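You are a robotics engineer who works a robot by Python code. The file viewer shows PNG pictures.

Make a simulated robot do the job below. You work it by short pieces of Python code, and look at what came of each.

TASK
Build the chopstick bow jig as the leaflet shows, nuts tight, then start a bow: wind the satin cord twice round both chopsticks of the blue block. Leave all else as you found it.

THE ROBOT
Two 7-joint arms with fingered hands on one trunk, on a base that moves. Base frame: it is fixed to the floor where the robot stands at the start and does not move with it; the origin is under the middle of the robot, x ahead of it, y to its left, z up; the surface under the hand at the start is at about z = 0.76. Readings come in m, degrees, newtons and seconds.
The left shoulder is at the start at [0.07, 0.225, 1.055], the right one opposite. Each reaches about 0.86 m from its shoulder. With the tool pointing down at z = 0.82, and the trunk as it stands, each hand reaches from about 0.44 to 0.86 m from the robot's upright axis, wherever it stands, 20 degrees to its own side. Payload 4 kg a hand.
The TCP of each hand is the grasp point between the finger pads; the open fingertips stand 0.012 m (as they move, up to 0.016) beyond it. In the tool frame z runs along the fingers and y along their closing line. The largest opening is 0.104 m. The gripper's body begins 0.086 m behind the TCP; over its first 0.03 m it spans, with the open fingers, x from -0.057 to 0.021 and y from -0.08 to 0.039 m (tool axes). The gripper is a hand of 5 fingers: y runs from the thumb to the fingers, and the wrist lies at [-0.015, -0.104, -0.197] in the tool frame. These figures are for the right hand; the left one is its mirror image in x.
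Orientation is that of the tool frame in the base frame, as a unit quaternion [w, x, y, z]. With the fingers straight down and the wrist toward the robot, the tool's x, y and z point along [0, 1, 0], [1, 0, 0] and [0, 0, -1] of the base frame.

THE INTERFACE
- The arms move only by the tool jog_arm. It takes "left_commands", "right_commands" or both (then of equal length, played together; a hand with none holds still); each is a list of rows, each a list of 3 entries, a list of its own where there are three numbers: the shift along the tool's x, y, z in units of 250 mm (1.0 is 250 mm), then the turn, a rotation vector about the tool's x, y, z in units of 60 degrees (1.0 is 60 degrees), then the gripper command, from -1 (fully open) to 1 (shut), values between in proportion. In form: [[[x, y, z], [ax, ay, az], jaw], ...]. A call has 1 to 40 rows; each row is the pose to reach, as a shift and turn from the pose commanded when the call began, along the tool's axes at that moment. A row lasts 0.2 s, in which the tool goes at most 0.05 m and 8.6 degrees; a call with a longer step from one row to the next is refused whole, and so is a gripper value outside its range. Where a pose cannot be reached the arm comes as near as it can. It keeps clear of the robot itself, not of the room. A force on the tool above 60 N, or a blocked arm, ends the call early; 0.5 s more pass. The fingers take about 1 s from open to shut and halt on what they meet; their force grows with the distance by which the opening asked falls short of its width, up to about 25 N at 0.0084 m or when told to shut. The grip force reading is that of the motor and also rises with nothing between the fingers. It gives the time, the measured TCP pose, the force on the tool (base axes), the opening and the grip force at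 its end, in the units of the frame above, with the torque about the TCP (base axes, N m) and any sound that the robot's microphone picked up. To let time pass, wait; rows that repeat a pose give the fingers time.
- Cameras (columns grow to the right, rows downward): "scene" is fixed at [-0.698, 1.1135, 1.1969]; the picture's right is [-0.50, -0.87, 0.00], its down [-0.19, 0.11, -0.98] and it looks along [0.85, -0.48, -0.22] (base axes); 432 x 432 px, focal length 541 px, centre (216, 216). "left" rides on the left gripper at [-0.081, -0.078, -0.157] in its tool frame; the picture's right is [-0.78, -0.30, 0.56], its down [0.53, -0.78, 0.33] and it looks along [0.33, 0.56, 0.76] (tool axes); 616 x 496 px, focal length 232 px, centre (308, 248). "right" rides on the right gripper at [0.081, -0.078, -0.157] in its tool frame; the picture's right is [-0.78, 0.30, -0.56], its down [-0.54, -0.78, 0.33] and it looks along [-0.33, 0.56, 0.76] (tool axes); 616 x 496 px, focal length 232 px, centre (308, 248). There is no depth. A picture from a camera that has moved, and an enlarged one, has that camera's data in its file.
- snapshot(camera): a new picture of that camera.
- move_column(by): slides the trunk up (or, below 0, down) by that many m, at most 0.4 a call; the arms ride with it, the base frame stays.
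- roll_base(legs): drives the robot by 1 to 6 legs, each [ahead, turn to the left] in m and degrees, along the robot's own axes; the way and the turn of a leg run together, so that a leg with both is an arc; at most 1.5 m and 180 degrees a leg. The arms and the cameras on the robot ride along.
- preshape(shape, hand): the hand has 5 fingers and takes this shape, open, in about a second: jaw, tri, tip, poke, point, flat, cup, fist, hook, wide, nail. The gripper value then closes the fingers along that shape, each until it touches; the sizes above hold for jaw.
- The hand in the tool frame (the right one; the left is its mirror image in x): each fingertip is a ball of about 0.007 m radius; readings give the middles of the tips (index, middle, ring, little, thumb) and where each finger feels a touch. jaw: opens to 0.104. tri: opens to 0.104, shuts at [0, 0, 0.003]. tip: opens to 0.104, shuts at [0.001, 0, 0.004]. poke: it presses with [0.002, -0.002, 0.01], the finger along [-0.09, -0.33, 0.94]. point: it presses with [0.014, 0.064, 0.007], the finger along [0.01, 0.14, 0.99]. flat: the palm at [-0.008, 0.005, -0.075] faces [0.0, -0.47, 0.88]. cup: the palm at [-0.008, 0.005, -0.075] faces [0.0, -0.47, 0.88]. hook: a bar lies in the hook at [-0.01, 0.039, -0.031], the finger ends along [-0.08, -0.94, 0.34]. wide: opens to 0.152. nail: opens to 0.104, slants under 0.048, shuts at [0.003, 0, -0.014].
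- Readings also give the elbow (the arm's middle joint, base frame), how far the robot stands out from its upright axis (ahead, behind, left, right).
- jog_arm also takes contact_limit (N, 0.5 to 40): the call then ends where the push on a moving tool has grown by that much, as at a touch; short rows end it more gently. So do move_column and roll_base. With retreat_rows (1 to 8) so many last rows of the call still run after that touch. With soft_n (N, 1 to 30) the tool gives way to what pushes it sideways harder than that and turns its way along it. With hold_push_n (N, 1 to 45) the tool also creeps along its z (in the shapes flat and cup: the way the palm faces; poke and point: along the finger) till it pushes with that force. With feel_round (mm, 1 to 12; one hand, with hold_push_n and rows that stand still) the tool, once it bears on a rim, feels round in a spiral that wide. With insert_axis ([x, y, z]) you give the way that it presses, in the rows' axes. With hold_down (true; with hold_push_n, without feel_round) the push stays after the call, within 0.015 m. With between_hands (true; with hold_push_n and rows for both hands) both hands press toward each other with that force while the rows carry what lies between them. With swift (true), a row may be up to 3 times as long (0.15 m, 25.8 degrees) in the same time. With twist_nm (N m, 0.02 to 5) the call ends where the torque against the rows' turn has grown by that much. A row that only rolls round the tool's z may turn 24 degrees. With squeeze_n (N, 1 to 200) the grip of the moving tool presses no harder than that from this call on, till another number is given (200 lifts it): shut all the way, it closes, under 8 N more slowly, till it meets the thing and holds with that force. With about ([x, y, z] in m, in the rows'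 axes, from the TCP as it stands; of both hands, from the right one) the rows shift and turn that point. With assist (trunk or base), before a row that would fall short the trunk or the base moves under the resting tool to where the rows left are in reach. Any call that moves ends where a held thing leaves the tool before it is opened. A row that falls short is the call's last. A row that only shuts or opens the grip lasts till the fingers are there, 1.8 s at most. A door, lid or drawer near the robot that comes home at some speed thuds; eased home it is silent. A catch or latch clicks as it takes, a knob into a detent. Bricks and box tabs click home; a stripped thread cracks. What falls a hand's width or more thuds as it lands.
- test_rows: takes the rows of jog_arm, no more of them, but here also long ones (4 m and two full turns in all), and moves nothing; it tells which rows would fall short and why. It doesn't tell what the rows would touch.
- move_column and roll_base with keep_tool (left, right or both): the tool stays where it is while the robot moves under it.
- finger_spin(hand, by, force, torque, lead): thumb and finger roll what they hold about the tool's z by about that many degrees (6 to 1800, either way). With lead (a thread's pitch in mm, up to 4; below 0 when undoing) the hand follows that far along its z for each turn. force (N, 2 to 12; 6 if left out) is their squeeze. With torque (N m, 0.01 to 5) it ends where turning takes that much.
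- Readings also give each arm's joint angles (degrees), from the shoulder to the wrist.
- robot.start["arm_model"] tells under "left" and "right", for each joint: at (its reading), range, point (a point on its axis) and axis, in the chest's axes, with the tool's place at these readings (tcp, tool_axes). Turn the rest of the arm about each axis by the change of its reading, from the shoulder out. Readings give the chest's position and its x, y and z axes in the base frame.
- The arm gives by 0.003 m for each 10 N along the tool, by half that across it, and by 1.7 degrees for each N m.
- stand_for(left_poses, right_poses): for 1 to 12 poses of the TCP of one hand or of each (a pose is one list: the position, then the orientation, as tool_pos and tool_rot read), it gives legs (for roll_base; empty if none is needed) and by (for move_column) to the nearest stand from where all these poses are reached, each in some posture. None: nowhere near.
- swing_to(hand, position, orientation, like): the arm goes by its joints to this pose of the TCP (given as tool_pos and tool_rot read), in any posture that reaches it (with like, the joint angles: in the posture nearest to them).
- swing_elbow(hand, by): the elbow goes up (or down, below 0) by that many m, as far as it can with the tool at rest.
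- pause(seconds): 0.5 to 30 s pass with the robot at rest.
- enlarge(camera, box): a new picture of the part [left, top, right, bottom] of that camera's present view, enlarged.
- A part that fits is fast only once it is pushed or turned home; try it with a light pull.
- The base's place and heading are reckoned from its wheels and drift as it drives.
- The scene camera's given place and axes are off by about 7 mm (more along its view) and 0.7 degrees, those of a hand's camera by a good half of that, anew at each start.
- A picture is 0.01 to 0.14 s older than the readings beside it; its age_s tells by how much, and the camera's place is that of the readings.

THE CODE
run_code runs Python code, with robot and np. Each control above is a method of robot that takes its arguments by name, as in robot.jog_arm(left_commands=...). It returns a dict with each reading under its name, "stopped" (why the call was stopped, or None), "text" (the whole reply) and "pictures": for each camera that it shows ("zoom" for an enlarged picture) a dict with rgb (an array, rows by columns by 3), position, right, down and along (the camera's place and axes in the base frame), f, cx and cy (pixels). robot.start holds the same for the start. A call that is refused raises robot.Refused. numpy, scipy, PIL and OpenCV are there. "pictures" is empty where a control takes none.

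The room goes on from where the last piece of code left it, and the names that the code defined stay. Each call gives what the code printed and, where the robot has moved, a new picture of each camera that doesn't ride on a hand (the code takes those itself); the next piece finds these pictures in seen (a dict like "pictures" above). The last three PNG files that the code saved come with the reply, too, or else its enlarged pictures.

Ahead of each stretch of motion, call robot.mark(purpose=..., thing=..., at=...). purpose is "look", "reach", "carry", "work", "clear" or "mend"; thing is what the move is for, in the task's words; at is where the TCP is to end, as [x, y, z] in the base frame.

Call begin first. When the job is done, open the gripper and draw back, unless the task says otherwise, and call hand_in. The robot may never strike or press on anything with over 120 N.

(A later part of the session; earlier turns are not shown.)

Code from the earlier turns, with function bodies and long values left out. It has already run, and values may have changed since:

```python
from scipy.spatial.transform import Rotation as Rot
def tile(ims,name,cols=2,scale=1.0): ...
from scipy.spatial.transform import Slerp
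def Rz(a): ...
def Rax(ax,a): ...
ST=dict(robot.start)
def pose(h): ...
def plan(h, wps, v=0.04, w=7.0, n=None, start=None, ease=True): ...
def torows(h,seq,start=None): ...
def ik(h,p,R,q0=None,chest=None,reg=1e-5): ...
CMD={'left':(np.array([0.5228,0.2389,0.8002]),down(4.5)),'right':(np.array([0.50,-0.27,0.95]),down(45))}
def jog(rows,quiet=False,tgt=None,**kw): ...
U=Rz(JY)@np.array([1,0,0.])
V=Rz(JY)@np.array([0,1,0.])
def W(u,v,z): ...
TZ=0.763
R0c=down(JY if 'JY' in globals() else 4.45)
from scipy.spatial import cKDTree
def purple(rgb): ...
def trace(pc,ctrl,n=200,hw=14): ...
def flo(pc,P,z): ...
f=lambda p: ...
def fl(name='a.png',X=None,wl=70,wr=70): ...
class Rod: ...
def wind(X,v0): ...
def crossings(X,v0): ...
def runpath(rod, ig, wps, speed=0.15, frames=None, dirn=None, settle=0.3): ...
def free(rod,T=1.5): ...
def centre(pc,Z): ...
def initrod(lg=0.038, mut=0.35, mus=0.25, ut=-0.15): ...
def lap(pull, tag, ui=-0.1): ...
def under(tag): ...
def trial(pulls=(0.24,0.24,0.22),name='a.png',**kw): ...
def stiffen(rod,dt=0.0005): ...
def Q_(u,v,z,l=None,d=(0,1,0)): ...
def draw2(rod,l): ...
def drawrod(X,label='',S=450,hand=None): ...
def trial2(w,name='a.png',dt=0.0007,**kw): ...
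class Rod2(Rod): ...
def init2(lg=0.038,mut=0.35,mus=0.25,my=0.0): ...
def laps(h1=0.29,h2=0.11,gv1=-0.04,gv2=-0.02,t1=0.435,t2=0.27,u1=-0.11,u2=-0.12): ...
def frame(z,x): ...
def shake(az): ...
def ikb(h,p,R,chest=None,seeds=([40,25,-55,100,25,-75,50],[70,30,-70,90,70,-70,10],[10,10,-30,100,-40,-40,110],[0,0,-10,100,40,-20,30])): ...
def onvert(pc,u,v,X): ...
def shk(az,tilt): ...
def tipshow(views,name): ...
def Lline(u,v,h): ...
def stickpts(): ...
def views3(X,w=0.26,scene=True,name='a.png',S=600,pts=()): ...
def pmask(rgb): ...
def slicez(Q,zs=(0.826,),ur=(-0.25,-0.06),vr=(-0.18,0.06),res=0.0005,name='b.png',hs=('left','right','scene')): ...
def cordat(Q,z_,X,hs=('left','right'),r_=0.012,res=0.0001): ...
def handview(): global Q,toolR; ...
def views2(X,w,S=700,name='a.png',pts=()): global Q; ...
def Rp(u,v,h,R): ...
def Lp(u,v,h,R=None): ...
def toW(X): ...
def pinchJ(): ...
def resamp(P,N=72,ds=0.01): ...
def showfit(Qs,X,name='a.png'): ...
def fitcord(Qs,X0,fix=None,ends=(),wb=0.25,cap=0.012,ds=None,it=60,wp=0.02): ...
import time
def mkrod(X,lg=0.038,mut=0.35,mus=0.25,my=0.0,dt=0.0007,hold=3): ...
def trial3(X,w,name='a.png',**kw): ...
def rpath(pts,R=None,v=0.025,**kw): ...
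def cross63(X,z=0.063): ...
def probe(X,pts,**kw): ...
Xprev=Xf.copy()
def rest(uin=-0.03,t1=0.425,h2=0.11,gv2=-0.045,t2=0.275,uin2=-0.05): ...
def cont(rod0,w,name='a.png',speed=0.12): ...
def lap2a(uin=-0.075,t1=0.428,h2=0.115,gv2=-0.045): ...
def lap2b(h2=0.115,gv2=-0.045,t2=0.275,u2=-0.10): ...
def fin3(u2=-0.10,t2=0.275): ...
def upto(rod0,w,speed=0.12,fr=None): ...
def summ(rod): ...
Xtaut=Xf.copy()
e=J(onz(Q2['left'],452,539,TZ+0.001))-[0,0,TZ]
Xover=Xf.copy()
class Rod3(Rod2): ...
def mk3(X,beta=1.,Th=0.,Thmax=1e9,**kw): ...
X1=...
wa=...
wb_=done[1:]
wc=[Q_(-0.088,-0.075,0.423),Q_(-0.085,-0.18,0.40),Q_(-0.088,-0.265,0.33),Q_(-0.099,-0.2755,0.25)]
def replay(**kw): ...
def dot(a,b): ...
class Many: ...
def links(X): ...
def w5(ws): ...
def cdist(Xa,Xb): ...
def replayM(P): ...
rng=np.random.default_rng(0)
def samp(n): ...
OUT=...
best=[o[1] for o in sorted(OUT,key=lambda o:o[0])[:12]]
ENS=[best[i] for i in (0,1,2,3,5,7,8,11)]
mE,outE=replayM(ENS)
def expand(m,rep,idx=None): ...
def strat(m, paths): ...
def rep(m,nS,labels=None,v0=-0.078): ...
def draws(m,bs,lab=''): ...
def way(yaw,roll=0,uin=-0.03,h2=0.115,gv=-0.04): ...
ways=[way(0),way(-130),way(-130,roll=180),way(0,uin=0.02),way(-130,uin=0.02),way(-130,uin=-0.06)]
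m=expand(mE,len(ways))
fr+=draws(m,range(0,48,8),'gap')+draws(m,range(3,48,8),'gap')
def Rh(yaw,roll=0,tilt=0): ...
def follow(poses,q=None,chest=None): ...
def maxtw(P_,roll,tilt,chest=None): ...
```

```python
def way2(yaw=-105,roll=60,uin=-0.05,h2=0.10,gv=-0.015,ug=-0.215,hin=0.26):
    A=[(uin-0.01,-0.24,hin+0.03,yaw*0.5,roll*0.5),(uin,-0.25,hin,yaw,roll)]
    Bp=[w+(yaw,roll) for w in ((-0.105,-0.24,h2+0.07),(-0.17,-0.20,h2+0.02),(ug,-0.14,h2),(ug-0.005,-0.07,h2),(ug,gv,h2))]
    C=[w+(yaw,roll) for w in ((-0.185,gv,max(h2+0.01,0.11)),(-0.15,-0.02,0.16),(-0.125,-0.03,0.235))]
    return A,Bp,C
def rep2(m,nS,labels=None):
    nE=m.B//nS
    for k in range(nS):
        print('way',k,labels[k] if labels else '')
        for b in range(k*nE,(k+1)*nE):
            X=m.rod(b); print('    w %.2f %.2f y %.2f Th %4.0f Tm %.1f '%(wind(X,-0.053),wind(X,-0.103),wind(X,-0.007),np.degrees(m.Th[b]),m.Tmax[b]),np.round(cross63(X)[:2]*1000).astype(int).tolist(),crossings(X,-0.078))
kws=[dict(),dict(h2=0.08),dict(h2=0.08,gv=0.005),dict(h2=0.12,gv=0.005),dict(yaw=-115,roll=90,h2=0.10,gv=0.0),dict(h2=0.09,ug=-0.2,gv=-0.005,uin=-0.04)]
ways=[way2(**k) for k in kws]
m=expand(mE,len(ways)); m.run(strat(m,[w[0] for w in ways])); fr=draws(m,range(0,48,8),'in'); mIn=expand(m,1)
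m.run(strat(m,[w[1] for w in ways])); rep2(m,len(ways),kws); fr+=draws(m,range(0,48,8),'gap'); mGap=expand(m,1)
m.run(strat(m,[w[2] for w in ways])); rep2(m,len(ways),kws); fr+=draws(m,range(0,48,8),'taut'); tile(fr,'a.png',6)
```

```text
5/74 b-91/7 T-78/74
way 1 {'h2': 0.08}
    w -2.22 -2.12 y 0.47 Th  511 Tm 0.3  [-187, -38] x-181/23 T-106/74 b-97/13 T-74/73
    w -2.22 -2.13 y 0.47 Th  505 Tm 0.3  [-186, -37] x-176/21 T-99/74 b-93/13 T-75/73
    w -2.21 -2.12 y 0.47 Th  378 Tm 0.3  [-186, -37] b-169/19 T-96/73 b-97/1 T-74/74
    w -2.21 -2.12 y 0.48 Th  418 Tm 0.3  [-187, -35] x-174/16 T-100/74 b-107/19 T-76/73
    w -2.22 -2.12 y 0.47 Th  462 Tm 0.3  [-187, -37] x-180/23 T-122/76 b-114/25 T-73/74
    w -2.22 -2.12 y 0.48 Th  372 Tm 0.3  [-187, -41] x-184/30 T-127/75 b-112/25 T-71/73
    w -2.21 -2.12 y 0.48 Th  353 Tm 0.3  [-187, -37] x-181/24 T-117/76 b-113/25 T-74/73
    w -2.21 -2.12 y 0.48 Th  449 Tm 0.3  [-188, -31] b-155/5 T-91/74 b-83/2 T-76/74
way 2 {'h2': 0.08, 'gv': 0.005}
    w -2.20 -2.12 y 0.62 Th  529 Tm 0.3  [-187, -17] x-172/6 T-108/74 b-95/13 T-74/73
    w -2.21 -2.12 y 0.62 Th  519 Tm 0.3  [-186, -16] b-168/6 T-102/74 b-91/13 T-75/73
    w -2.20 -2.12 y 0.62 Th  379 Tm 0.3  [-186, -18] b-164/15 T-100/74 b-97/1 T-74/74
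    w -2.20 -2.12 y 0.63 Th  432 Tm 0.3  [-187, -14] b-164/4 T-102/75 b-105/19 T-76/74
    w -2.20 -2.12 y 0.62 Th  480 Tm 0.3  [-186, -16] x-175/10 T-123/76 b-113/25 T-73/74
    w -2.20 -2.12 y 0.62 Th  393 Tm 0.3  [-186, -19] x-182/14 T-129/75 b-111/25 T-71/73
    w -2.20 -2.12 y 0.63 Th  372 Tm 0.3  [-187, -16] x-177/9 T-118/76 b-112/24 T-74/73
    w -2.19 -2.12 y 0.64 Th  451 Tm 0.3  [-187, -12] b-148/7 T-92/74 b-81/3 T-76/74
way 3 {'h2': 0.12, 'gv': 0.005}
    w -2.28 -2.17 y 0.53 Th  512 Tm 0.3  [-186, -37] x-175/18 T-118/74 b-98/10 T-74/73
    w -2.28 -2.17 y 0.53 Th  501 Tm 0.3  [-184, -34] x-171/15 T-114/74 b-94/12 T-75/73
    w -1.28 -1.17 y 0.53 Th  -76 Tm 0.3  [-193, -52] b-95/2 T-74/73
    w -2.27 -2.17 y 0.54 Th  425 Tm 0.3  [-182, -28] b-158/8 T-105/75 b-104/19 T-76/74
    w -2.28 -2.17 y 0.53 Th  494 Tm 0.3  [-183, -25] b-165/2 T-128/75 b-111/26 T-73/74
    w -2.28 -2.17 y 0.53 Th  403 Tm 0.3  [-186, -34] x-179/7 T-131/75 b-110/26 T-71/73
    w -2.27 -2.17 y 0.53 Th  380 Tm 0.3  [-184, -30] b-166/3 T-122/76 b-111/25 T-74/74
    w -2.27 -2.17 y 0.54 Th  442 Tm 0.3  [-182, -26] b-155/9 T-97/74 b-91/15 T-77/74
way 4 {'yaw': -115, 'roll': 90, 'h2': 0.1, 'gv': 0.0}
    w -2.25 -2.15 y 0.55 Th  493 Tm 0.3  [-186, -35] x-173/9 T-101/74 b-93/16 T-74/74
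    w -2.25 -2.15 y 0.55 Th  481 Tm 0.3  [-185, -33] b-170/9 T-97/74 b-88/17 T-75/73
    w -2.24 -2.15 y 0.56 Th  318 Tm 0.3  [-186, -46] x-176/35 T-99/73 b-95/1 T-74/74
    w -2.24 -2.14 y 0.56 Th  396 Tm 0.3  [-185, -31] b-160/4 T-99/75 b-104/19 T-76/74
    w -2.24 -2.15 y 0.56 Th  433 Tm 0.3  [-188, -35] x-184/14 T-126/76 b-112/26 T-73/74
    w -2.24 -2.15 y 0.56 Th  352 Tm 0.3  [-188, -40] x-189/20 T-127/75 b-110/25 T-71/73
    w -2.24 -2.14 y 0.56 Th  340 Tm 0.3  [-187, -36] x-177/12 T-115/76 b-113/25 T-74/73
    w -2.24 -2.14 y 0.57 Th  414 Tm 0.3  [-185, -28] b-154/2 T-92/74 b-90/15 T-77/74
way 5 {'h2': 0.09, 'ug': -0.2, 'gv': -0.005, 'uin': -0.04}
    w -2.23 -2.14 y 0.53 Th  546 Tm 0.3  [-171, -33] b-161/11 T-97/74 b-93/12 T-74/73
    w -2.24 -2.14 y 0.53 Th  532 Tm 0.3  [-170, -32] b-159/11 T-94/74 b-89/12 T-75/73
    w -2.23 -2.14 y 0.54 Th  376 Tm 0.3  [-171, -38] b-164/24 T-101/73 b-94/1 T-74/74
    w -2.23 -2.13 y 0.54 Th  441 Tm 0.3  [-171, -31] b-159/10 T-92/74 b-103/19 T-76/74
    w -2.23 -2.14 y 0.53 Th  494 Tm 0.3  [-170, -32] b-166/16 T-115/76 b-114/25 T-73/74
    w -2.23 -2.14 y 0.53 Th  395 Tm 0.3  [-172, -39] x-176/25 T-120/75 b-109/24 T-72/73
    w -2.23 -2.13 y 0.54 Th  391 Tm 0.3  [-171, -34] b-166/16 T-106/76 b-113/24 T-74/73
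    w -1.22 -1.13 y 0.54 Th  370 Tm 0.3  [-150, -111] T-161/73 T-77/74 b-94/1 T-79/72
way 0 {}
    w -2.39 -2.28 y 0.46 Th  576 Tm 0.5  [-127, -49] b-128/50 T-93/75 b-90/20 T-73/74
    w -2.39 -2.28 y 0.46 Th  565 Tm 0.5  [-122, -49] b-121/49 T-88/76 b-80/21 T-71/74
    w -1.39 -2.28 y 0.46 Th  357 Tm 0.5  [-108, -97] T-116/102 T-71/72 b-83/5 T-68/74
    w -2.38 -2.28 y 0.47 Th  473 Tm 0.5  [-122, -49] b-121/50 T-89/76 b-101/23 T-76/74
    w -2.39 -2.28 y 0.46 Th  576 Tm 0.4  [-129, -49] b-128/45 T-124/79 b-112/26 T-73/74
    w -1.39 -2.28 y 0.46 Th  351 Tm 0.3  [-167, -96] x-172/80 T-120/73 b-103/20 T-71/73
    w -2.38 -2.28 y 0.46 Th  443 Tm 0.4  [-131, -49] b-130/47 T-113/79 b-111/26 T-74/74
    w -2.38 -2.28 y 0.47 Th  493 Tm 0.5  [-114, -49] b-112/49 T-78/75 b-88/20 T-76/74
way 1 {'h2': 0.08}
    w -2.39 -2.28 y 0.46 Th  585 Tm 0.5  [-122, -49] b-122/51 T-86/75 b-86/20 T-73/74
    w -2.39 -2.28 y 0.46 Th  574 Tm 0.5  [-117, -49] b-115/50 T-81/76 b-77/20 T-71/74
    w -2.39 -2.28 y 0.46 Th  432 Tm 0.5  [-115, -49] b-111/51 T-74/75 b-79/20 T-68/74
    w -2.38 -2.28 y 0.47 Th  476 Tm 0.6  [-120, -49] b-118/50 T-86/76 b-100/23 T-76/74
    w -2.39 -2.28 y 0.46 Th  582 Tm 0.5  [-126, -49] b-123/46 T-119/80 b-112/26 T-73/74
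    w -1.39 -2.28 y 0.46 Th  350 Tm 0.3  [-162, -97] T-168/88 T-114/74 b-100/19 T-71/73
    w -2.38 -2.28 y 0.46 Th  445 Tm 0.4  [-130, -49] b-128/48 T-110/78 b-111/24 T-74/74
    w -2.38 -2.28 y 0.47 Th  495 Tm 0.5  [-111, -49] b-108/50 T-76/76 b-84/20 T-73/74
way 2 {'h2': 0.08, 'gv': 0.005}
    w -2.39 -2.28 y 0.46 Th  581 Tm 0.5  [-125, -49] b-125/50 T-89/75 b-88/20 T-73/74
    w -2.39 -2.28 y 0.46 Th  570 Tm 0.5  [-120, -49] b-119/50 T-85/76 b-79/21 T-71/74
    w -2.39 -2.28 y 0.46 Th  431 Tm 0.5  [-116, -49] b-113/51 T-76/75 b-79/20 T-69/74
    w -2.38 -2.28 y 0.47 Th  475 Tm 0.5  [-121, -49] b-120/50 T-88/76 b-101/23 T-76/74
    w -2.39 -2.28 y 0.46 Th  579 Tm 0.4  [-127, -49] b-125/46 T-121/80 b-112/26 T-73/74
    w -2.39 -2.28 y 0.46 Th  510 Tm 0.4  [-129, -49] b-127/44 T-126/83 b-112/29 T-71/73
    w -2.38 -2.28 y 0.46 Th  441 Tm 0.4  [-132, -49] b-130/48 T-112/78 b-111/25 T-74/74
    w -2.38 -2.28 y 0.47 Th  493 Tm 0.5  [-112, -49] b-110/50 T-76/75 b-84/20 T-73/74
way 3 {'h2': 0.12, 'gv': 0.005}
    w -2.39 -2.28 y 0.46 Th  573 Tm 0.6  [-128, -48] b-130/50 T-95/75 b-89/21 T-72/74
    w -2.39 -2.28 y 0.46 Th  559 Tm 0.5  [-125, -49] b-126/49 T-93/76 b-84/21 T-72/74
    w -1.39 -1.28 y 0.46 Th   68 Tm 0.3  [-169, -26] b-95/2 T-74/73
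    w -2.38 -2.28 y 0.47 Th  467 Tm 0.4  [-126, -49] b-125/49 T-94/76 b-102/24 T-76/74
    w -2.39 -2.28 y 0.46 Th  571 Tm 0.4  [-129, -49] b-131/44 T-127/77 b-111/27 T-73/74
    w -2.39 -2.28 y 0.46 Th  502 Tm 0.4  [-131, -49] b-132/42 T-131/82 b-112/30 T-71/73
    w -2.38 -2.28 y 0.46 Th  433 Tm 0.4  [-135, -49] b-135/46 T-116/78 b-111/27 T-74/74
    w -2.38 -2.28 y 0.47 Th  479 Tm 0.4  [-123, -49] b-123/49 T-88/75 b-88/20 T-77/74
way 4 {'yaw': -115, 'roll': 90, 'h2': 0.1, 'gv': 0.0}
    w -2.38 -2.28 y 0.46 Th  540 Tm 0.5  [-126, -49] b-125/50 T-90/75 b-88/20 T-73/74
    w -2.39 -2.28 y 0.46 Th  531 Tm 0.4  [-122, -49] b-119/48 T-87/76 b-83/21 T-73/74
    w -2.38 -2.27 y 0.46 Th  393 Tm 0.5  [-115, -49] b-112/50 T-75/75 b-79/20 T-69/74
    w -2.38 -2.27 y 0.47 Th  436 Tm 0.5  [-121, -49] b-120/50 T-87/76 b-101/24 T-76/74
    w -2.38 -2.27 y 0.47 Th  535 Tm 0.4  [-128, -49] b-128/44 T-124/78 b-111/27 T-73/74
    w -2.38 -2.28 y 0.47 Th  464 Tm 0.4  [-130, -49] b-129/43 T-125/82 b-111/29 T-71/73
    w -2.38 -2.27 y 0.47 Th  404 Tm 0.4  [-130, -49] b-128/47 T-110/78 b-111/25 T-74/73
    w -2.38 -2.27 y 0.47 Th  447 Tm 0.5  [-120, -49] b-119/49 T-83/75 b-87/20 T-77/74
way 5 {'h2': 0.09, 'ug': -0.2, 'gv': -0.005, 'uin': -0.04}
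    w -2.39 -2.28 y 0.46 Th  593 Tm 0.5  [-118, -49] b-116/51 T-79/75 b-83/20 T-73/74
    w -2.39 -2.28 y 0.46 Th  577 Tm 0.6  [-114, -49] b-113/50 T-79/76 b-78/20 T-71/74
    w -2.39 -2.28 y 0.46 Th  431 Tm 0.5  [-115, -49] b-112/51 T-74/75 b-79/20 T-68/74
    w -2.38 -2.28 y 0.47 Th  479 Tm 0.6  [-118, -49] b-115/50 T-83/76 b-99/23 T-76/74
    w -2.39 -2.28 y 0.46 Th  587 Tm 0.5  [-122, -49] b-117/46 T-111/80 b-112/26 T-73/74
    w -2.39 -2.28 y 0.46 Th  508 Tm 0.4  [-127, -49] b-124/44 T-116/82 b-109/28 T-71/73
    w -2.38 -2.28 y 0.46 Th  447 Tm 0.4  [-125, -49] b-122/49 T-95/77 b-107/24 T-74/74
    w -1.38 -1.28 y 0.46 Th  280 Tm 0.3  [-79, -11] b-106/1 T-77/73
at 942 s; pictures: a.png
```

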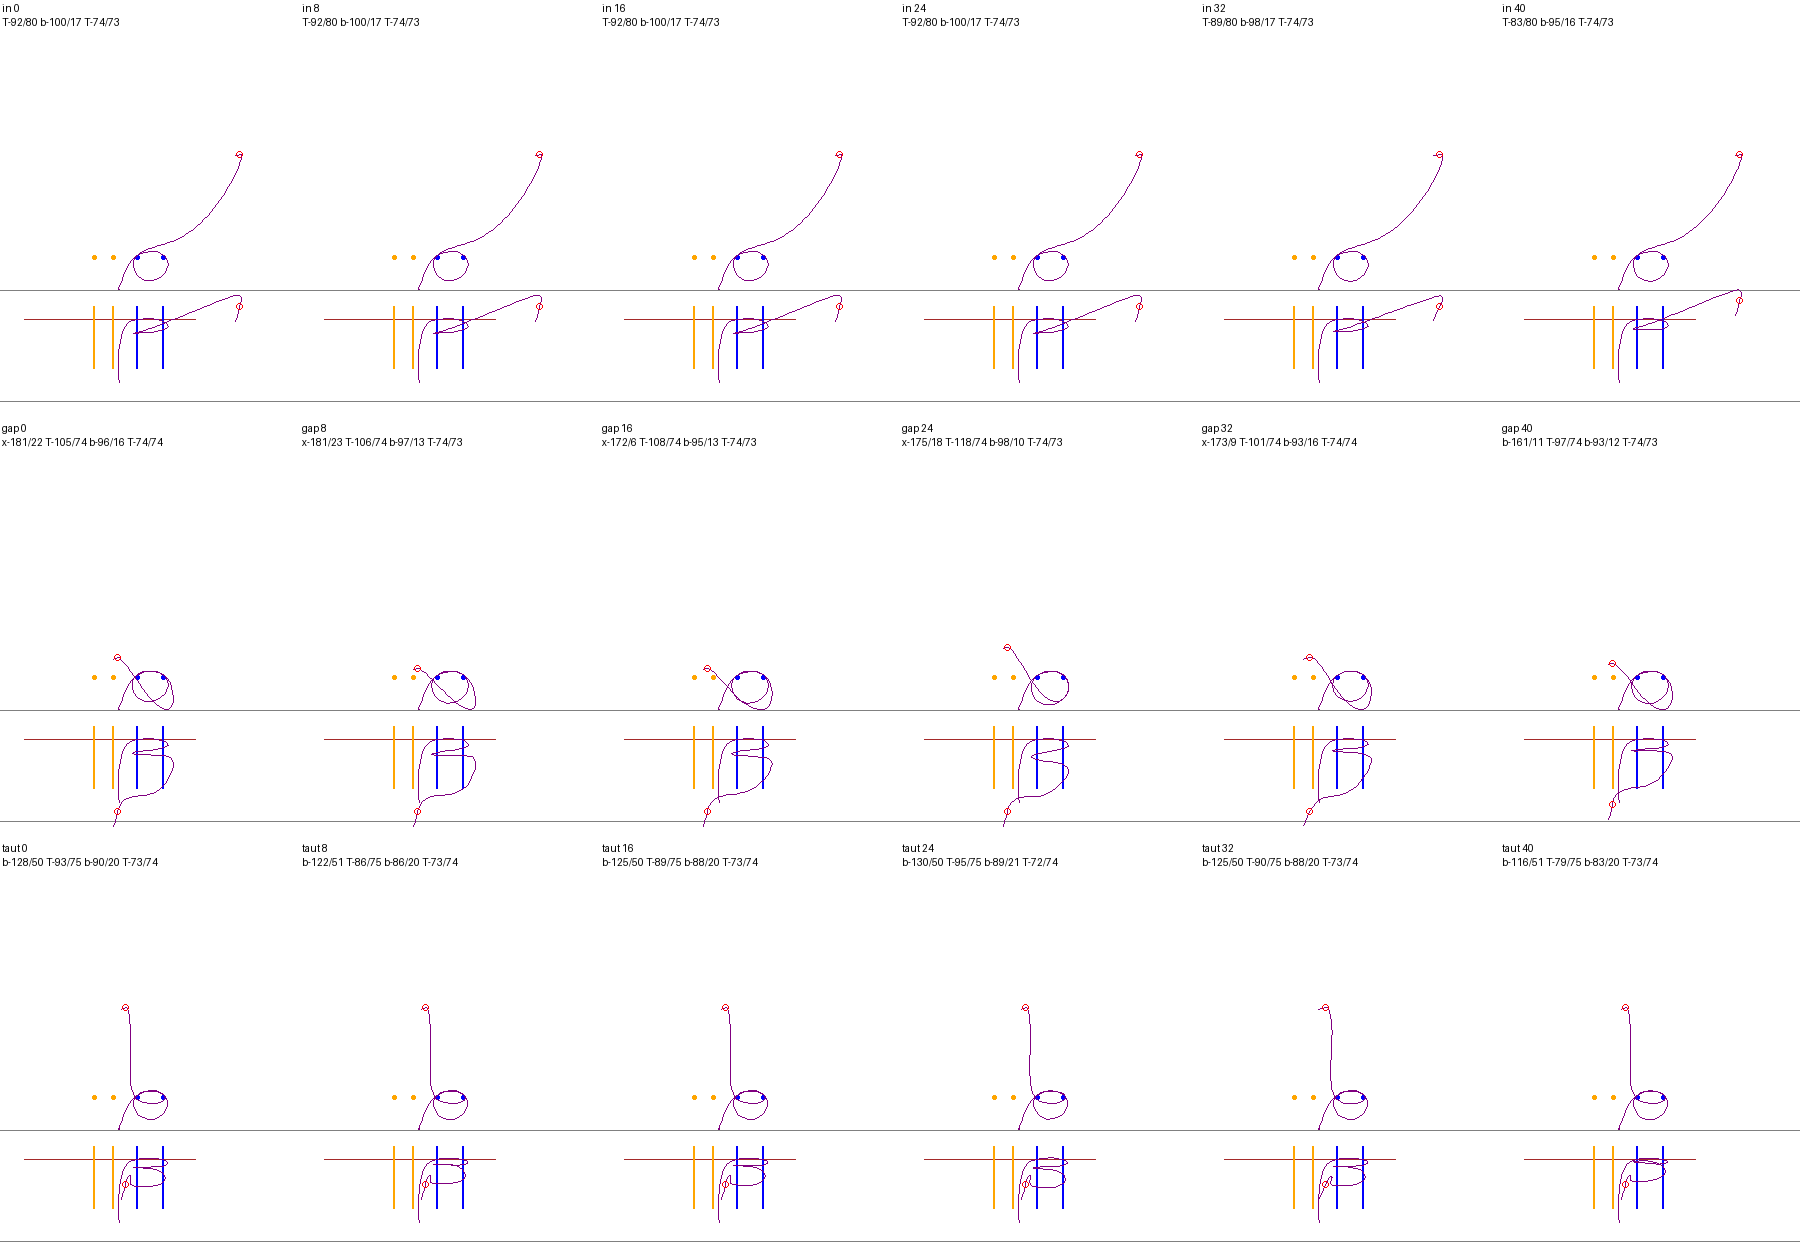

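```python
def wpsof(pts): return [(Rp(*p[:3],Rh(p[3],p[4])),Rh(p[3],p[4]),1.0) for p in pts]
Y_,Ro=-110,75
pin=[(-0.075,-0.262,0.272,Y_*0.3,Ro*0.4),(-0.055,-0.25,0.272,Y_*0.65,Ro*0.75),(-0.045,-0.25,0.26,Y_,Ro)]
plap=[w+(Y_,Ro) for w in ((-0.105,-0.24,0.155),(-0.17,-0.20,0.105),(-0.215,-0.14,0.085),(-0.22,-0.07,0.085),(-0.215,0.0,0.085),(-0.19,0.0,0.115),(-0.15,-0.015,0.16),(-0.125,-0.03,0.235),(-0.09,-0.13,0.21),(-0.07,-0.2,0.13))]
r=robot.test_rows(right_commands=torows('right',wpsof(pin+plap),CMD['right'])); print(r['text'])
for (q,er,mg),p in zip(follow([w[:2] for w in wpsof(pin+plap)]),pin+plap): print(p,np.round(q),round(er*1000,1),round(mg))
```

```text
every row is in reach
right fingertips at the last pose, as now bent (base frame): [[0.565, -0.211, 0.891], [0.54, -0.248, 0.907], [0.523, -0.25, 0.911], [0.511, -0.25, 0.913], [0.564, -0.21, 0.898]]
(-0.075, -0.262, 0.272, -33.0, 30.0) [  72.   26.  -41.   58.   47. -108.   44.] 0.1 7
(-0.055, -0.25, 0.272, -71.5, 56.25) [  79.   14.  -11.   24.   31. -112.   64.] 0.4 3
(-0.045, -0.25, 0.26, -110, 75) [ 62.  35. -34.  57.  83. -91. 115.] 0.1 24
(-0.105, -0.24, 0.155, -110, 75) [ 46.  44. -40.  72.  90. -76. 115.] 0.1 39
(-0.17, -0.2, 0.105, -110, 75) [ 35.  51. -45.  88.  91. -64. 122.] 0.1 50
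(-0.215, -0.14, 0.085, -110, 75) [ 30.  52. -50. 100.  82. -56. 133.] 0.1 39
(-0.22, -0.07, 0.085, -110, 75) [ 31.  44. -53. 104.  71. -57. 145.] 0.1 27
(-0.215, 0.0, 0.085, -110, 75) [ 33.  34. -55. 103.  62. -60. 154.] 0.1 18
(-0.19, 0.0, 0.115, -110, 75) [ 39.  33. -56. 101.  65. -62. 154.] 0.1 18
(-0.15, -0.015, 0.16, -110, 75) [ 47.  33. -55.  96.  73. -65. 152.] 0.1 20
(-0.125, -0.03, 0.235, -110, 75) [ 57.  34. -55.  94.  80. -71. 153.] 0.1 19
(-0.09, -0.13, 0.21, -110, 75) [ 54.  38. -48.  81.  86. -74. 134.] 0.1 38
(-0.07, -0.2, 0.13, -110, 75) [ 48.  34. -38.  63.  83. -76. 114.] 0.1 39
at 942 s; pictures: scene
```

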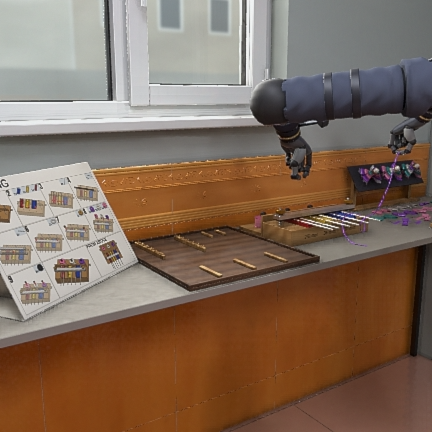

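```python
R2=Rh(Y_,Ro); sl=Slerp([0,1],Rot.from_matrix(np.array([CMD['right'][1],R2])))
print(np.round(np.degrees(Rot.from_matrix(R2@R0c.T).as_rotvec())))
wps=[]
for f_,p in ((0.25,(-0.072,-0.262,0.265)),(0.6,(-0.05,-0.25,0.265)),(1.0,(-0.048,-0.25,0.255))):
    R=sl(f_).as_matrix(); wps.append((Rp(*p,R),R,1.0)); print(f_,np.round(R[:,0],2),np.round(R[:,2],2))
seq=plan('right',wps,0.02,7.5,start=CMD['right']); print(len(seq))
for q,er,mg in follow([s_[:2] for s_ in seq])[::2]: print(np.round(q),round(er*1000,1),round(mg))
r=robot.test_rows(right_commands=torows('right',seq,CMD['right'])); print(r['text'])
```

```text
[ 66.  55. -92.]
0.25 [0.34 0.9  0.25] [-0.17  0.32 -0.93]
0.6 [0.84 0.43 0.33] [-0.13  0.75 -0.65]
1.0 [ 0.96 -0.27  0.  ] [ 0.26  0.93 -0.26]
18
[ 58.  47. -45.  92.  52. -78.  31.] 0.1 37
[ 62.  43. -45.  85.  55. -84.  40.] 0.1 31
[ 64.  39. -44.  77.  58. -88.  49.] 0.1 27
[ 66.  36. -42.  70.  60. -91.  58.] 0.1 24
[ 67.  34. -40.  64.  63. -93.  67.] 0.1 22
[ 66.  32. -37.  59.  66. -94.  77.] 0.1 21
[ 66.  32. -35.  57.  70. -95.  88.] 0.1 20
[ 64.  33. -34.  56.  76. -94.  99.] 0.1 21
[ 61.  35. -34.  57.  82. -91. 112.] 0.1 24
every row is in reach
right fingertips at the last pose, as now bent (base frame): [[0.591, -0.26, 1.016], [0.567, -0.297, 1.032], [0.549, -0.298, 1.036], [0.537, -0.299, 1.038], [0.59, -0.258, 1.023]]
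at 942 s; pictures: scene
```

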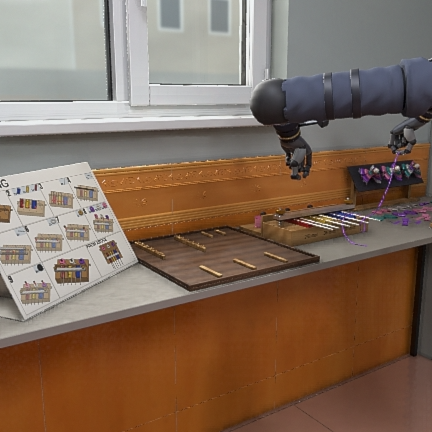

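```python
robot.mark(purpose="work",thing="satin cord",at=[float(x) for x in wps[-1][0]])
r=jog({'right':torows('right',seq,CMD['right'])}); print(ST['right_joint angles'])
Q1=views3(W(-0.09,-0.13,TZ+0.14),0.45,name='a.png'); Q2=views3(W(-0.12,-0.07,TZ+0.05),0.22,name='c.png',pts=stickpts())
X=pose('right')[0]+pose('right')[1]@np.array([0.003,0,-0.012]); Q3=views3(X,0.12,name='b.png')
```

```text
t=945.5 right: pos [ 0.5908 -0.2456  1.015 ] yaw -106.64 z [ 0.2563  0.933  -0.2527] F [0.1, 1.0, -0.3] T [0.03, -0.03, 0.01] w 0.0 g 14.0 stop None
    right joints allow a turn about the tool's z of: [30.0, -160.0]
    meas-cmd mm [ 0.2 -0.4  0.4] deg [0.43 0.2  0.1 ]
[69.1, 42.0, -56.9, 57.7, 101.6, -80.5, 114.5]
at 946 s; pictures: scene, a.png, c.png, b.png
```

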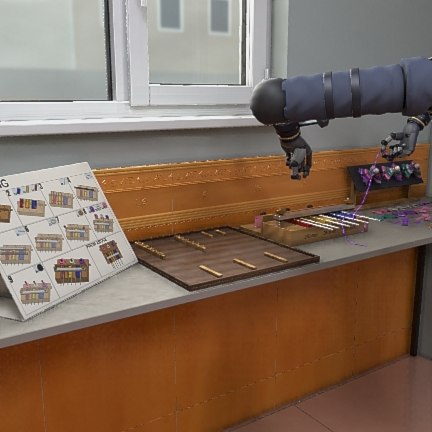

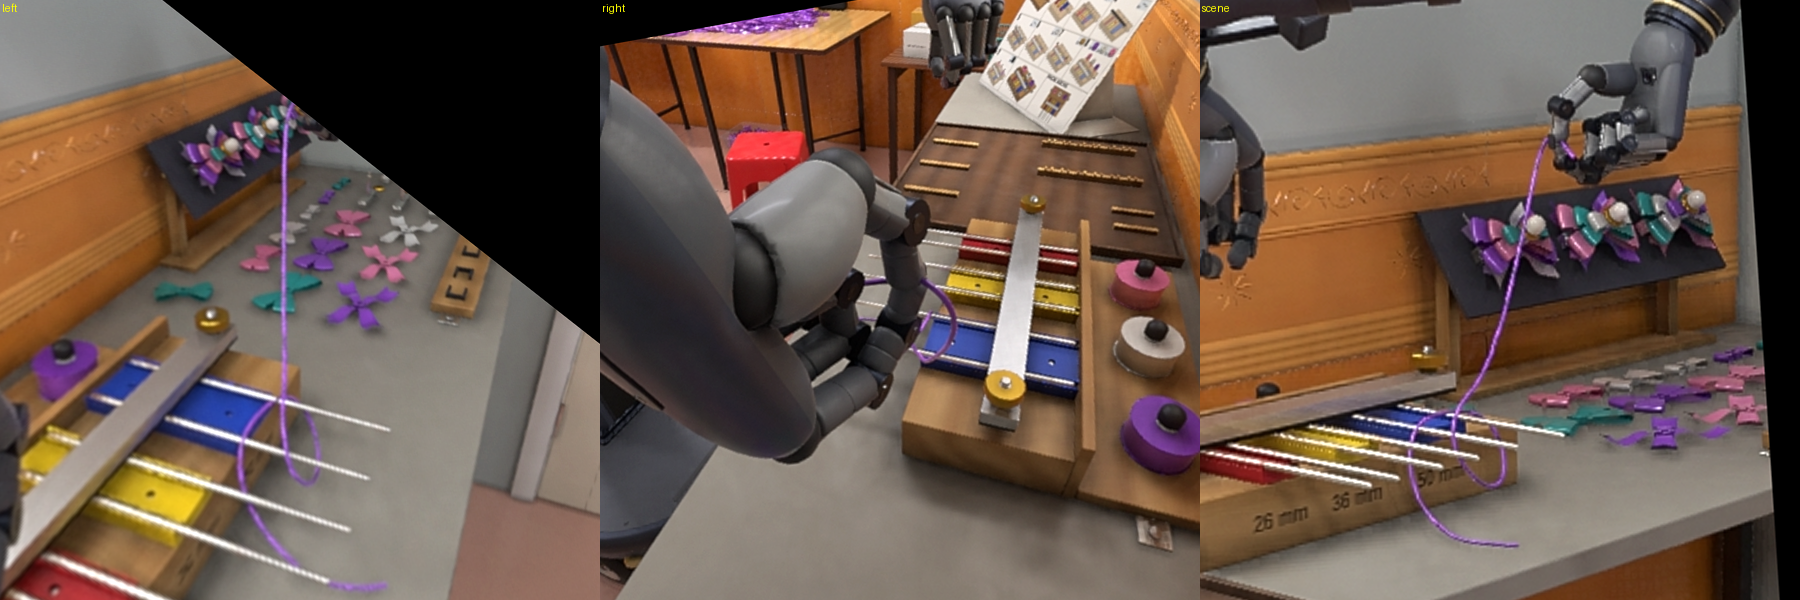

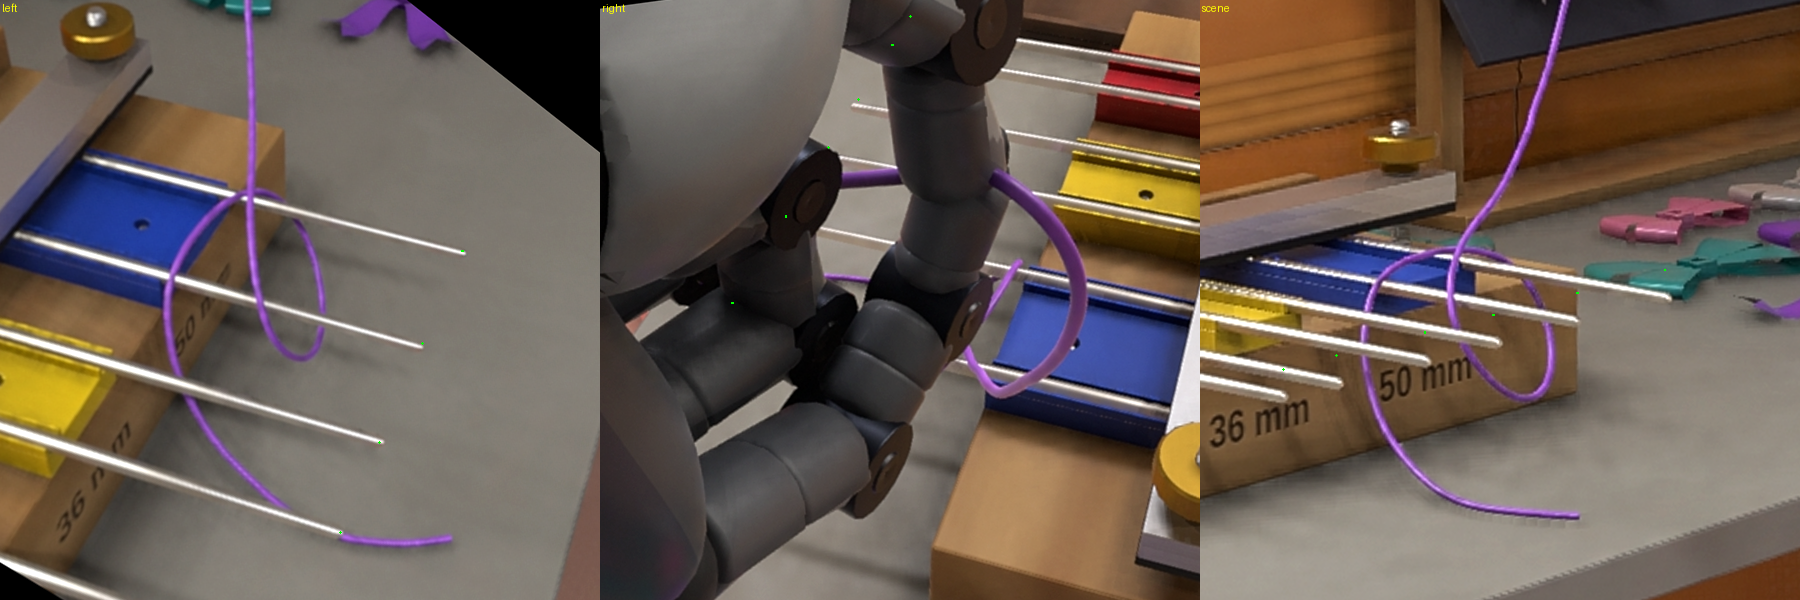

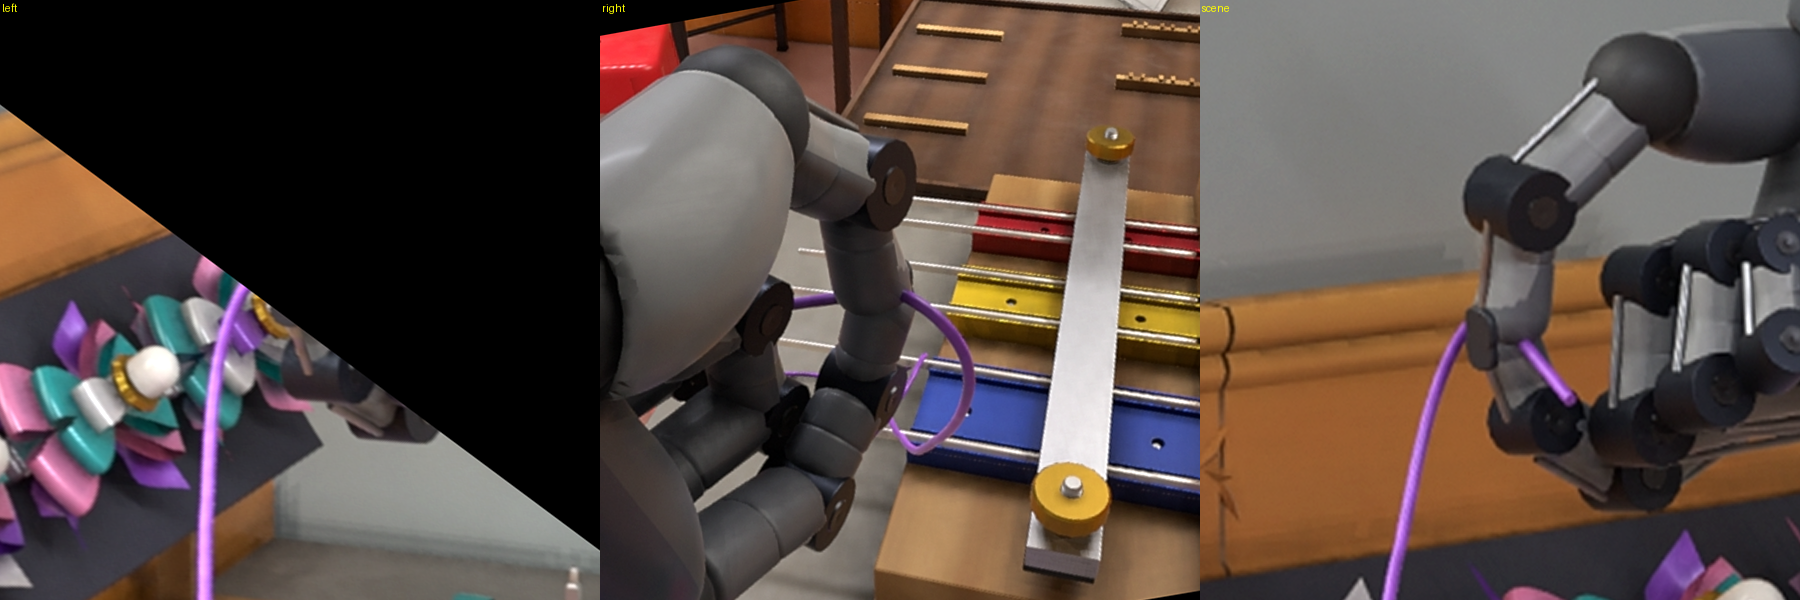

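```python
pj=pinchJ(); print(pj); xt=np.array([pose('right')[1][:,0]@U,pose('right')[1][:,0]@V,0])
X0=resamp([pj-0.028*xt,pj,pj+0.018*xt+[0,0.008,-0.018],(-0.045,-0.21,0.17),(-0.075,-0.15,0.115),(-0.10,-0.09,0.088),(-0.112,-0.055,0.069),(-0.117,-0.045,0.055),(-0.125,-0.055,0.033),(-0.127,-0.08,0.024),(-0.113,-0.105,0.035),(-0.095,-0.109,0.059),(-0.08,-0.078,0.072),(-0.079,-0.053,0.067),(-0.088,-0.031,0.04),(-0.113,-0.018,0.014),(-0.155,-0.01,0.001),e])
Qs=[{h:Q[h] for h in ('left','scene')} for Q in (Q1,Q2)]
Xf=fitcord(Qs,X0,fix={0:pj-0.028*xt,3:pj+0.002*xt,71:e},wb=0.4,ds=0.00995,cap=0.008)
showfit([Q1,Q2],Xf); print(crossings(Xf,-0.053),'|',crossings(Xf,-0.078),'|',crossings(Xf,-0.103)); Xin=Xf.copy(); pjin=pj.copy()
wd=[(-0.072,-0.262,0.265,-25,20),(-0.05,-0.25,0.265,-66,45),(-0.048,-0.25,0.255,-110,75)]
m=expand(mE,1); m.run(wd,0.1)
for b in range(m.B): print(round(cdist(m.rod(b),Xin),1),crossings(m.rod(b),-0.053),'|',crossings(m.rod(b),-0.078),'|',crossings(m.rod(b),-0.103))
```

```text
[-0.0478 -0.2504  0.2553]
len 0.696
ds 9.957246396828175 cost 385.2590050524701
T-110/74 b-122/39 T-80/69 | T-98/83 b-124/22 T-79/70 | T-88/90 b-113/40 b-107/54
10.6 T-102/67 b-104/27 T-76/66 | T-94/79 b-102/17 T-75/73 | T-84/85 b-98/29 T-82/67
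11.0 T-101/67 b-102/25 T-77/66 | T-93/79 b-101/17 T-77/73 | T-83/86 b-97/31 T-83/67
15.4 T-85/68 b-93/25 T-76/66 | T-77/82 b-93/13 T-74/74 | T-69/90 b-91/24 T-78/67
7.5 T-108/67 b-113/32 T-76/67 | T-98/80 b-109/20 T-76/74 | T-87/86 b-101/33 T-83/67
8.9 T-128/69 b-128/38 T-75/67 | T-117/85 b-118/26 T-73/74 | T-104/92 b-104/38 T-81/68
11.1 T-132/68 b-127/36 T-71/66 | T-123/84 b-117/26 T-71/73 | T-110/92 b-102/38 T-79/67
8.9 T-125/68 b-124/37 T-75/67 | T-115/81 b-116/26 T-74/74 | T-102/87 b-103/38 T-82/68
15.0 T-85/67 b-93/24 T-79/66 | T-77/80 b-93/12 T-77/74 | T-69/88 b-90/23 T-81/67
at 946 s; pictures: a.png
```

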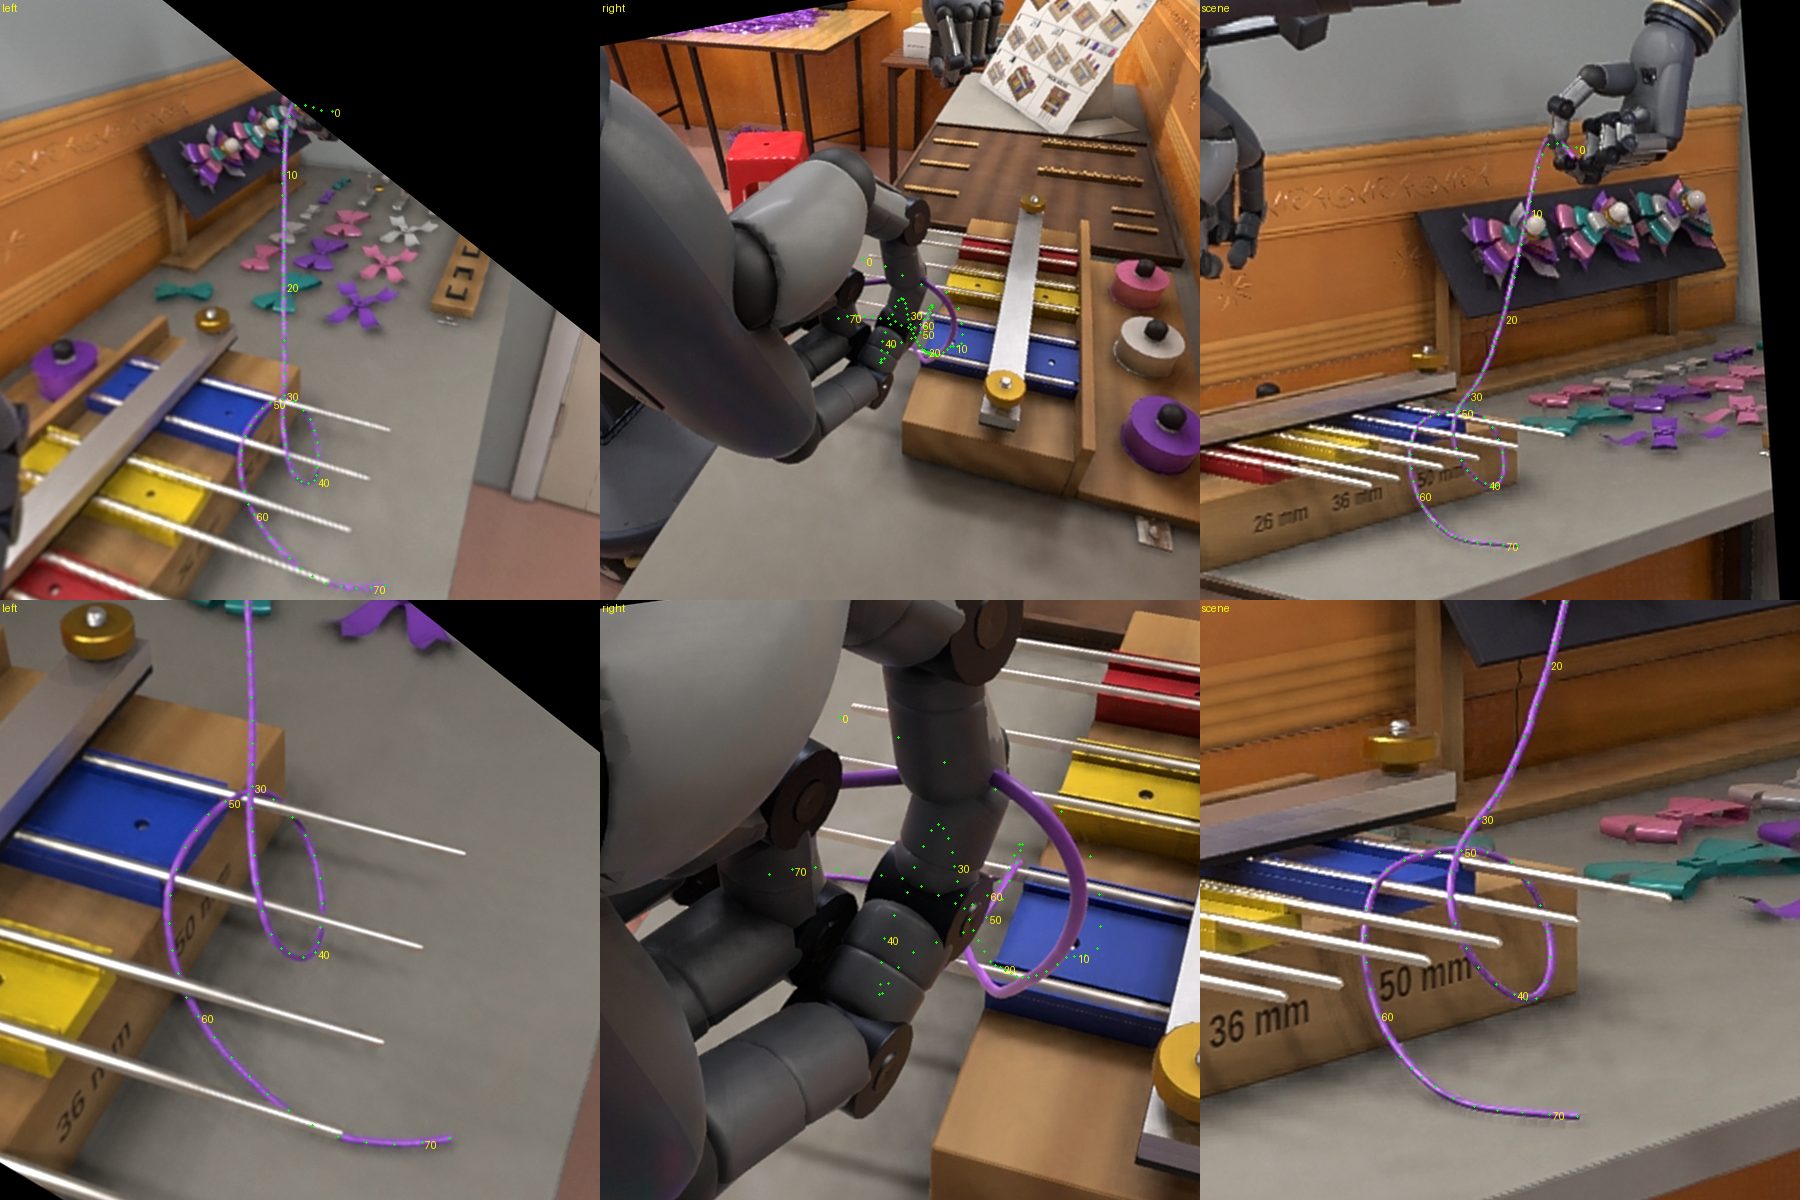

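```python
class Many2(Many):
    def __init__(s,Xs,P,dt=0.0005):
        Many.__init__(s,Xs,P,dt); g=lambda n,d=0.:np.array([p.get(n,d) for p in P],float)
        s.rt=g('r2',1.); s.Ty=g('tf',0.)*g('my')*1e-6/(g('beta')+1e-6)/s.lg**3*0.6/s.rt; s.Te=np.zeros(s.B)
    def step(s,hp=None,hd=None,droll=0.):
        T0=s.Th; T1=T0+s.rt*s.Te; s.Th=T1.copy(); Many.step(s,hp,hd,droll); d=s.Th-T1; s.Th=T0+d if hp is not None else T0*(1-s.dt/s.relax); s.Te=np.clip(s.Te+d,-s.Ty,s.Ty)*(1 if hp is not None else 1-s.dt/s.relax)
def expand(m,rep,idx=None):
    idx=list(range(m.B))*rep if idx is None else list(idx); n=Many2([m.rod(b) for b in idx],[m.P[b] for b in idx],m.dt); N=m.N
    Ke=np.pad(m.Ke,((0,0),(1,1))); n.Ke=np.hstack([Ke[:,b*N:(b+1)*N] for b in idx])[:,1:-1]; n.Th=m.Th[idx].copy(); n.Te=m.Te[idx].copy()
    n.yaw=(np.zeros(m.B)+m.yaw)[idx]; n.roll=(np.zeros(m.B)+m.roll)[idx]; return n
def cd2(Xa,Xb,i0=22,i1=60):
    t=np.linspace(0,71,500); f_=lambda X:np.stack([np.interp(t,np.arange(72),X[:,k]) for k in range(3)],1)
    return np.sqrt((cKDTree(f_(Xa)).query(Xb[i0:i1])[0]**2).mean()/2+(cKDTree(f_(Xb)).query(Xa[i0:i1])[0]**2).mean()/2)*1000
STAGES=[(w5(wa),0.125,Xprev),(w5(wb_),0.1,Xtaut),(w5(wc),0.12,Xover),(wd,0.1,Xin)]
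def replayM(P):
    m=Many2([links(X1)]*len(P),P); E=[]
    for w,sp,Xo in STAGES:
        m.run(w,sp,settle=0.3); E.append([cd2(m.rod(b),Xo) if np.isfinite(m.rod(b)).all() else 99 for b in range(m.B)])
    E=np.array(E).T
    return m,[(np.sqrt((E[b]**2).mean()),P[b],str(np.round(E[b],1))+' Th %.0f '%np.degrees(m.Th[b])+crossings(m.rod(b),-0.078)) for b in range(m.B)]
def samp(n):
    o=[]
    for i in range(n):
        lg=rng.uniform(0.024,0.046); le=rng.uniform(max(lg*1.15,0.045),0.075)
        o.append(dict(lg=round(lg,3),my=int(rng.uniform(150,1300)),r2=round((le/lg)**3-1,1),beta=round(rng.uniform(0.4,1.5),2),tf=round(rng.uniform(0,1.2),2),Th=int(rng.uniform(-60,200)),mut=round(rng.uniform(0.3,0.9),2),mus=round(rng.uniform(0.12,0.7),2)))
    return o
OUT=[]; t0=time.time()
for k in range(2):
    m,out=replayM(samp(48)); OUT+=out
print(time.time()-t0)
for o in sorted(OUT,key=lambda o:o[0])[:22]: print(round(o[0],1),list(o[1].values()),o[2])
```

```text
142.77386569976807
7.7 [0.043, 702, 1.0, 0.54, 0.37, 37, 0.72, 0.3] [7.4 4.9 8.9 8.9] Th 126 T-112/81 b-114/25 T-75/73
9.2 [0.04, 230, 2.8, 1.33, 0.5, 42, 0.38, 0.19] [ 7.2  5.4 12.  10.7] Th 161 T-97/77 b-110/24 T-76/74
9.5 [0.041, 818, 1.7, 1.29, 0.17, -38, 0.58, 0.3] [ 8.1  5.  12.9 10. ] Th 55 T-109/79 b-110/26 T-77/73
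10.2 [0.044, 1133, 3.2, 0.52, 0.35, 145, 0.46, 0.16] [ 8.   5.8  7.6 16. ] Th 275 T-91/80 b-96/17 T-73/73
10.7 [0.043, 295, 1.9, 1.34, 0.98, -24, 0.82, 0.42] [ 7.8  4.9 16.5  9.9] Th 80 T-105/80 b-117/31 T-75/74
11.1 [0.04, 459, 0.7, 0.81, 1.02, -59, 0.83, 0.31] [ 8.3  5.4 14.4 13.6] Th 5 T-118/78 b-114/32 T-75/73
11.3 [0.046, 415, 0.8, 1.2, 0.9, 73, 0.31, 0.25] [ 6.4  7.  15.6 13.4] Th 127 T-117/82 b-113/29 T-67/73
11.8 [0.044, 517, 1.3, 0.43, 0.84, -31, 0.33, 0.5] [ 8.   5.8 15.1 15.2] Th 25 T-123/81 b-113/31 T-72/74
12.0 [0.038, 186, 3.4, 0.95, 0.4, 30, 0.88, 0.21] [ 9.6  6.7 16.9 12.3] Th 165 T-93/76 b-108/25 T-78/73
12.1 [0.036, 783, 1.1, 0.43, 0.25, 56, 0.61, 0.19] [ 7.5  6.5 16.8 14.3] Th 140 T-108/74 b-109/31 T-78/72
12.8 [0.04, 687, 2.7, 1.47, 0.69, 45, 0.36, 0.23] [ 9.2  5.3 16.9 15.9] Th 139 T-99/74 b-104/30 T-74/73
13.1 [0.037, 155, 1.4, 0.85, 0.52, 78, 0.71, 0.21] [ 9.   6.9 18.8 14.3] Th 223 T-88/74 b-107/25 T-78/73
13.6 [0.045, 1023, 0.7, 0.65, 1.03, -56, 0.42, 0.69] [ 8.4  6.1 16.4 19. ] Th -34 T-134/83 b-115/38 T-72/73
14.1 [0.039, 241, 4.3, 0.52, 1.03, 32, 0.64, 0.41] [ 8.6  6.9 21.1 15. ] Th 178 T-89/74 b-111/31 T-76/74
14.1 [0.046, 1192, 2.3, 0.41, 0.72, -34, 0.82, 0.68] [ 7.7  6.2 16.2 20.8] Th -22 T-136/81 b-113/37 T-73/73
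14.3 [0.046, 153, 3.3, 0.49, 0.81, -3, 0.7, 0.24] [12.6  6.3 16.9 18.4] Th 179 T-75/83 b-98/12 T-75/74
14.4 [0.038, 220, 6.4, 1.0, 0.27, 122, 0.79, 0.26] [ 9.2  6.  19.4 18.1] Th 163 T-121/75 b-108/35 T-77/73
14.4 [0.044, 360, 3.8, 1.32, 1.04, 186, 0.69, 0.33] [ 9.6  5.1 16.2 21.1] Th 176 T-141/80 b-116/40 T-74/73
14.7 [0.042, 1143, 0.7, 1.27, 0.56, 83, 0.57, 0.15] [ 4.2  6.4 22.  17.9] Th 104 T-125/80 b-112/35 T-71/73
14.8 [0.045, 1155, 3.0, 0.92, 0.04, 133, 0.77, 0.68] [ 9.4  6.2 16.6 21.6] Th 136 T-137/79 b-112/38 T-73/73
15.0 [0.037, 658, 2.9, 0.76, 0.33, 66, 0.54, 0.27] [ 9.9  6.3 21.2 17.8] Th 144 T-108/74 b-108/34 T-78/73
15.3 [0.038, 1035, 1.0, 0.54, 0.82, 44, 0.6, 0.51] [ 6.3  5.3 19.8 21.7] Th 46 T-130/76 b-107/41 T-75/73
at 946 s; pictures: none, as the robot has not moved
```

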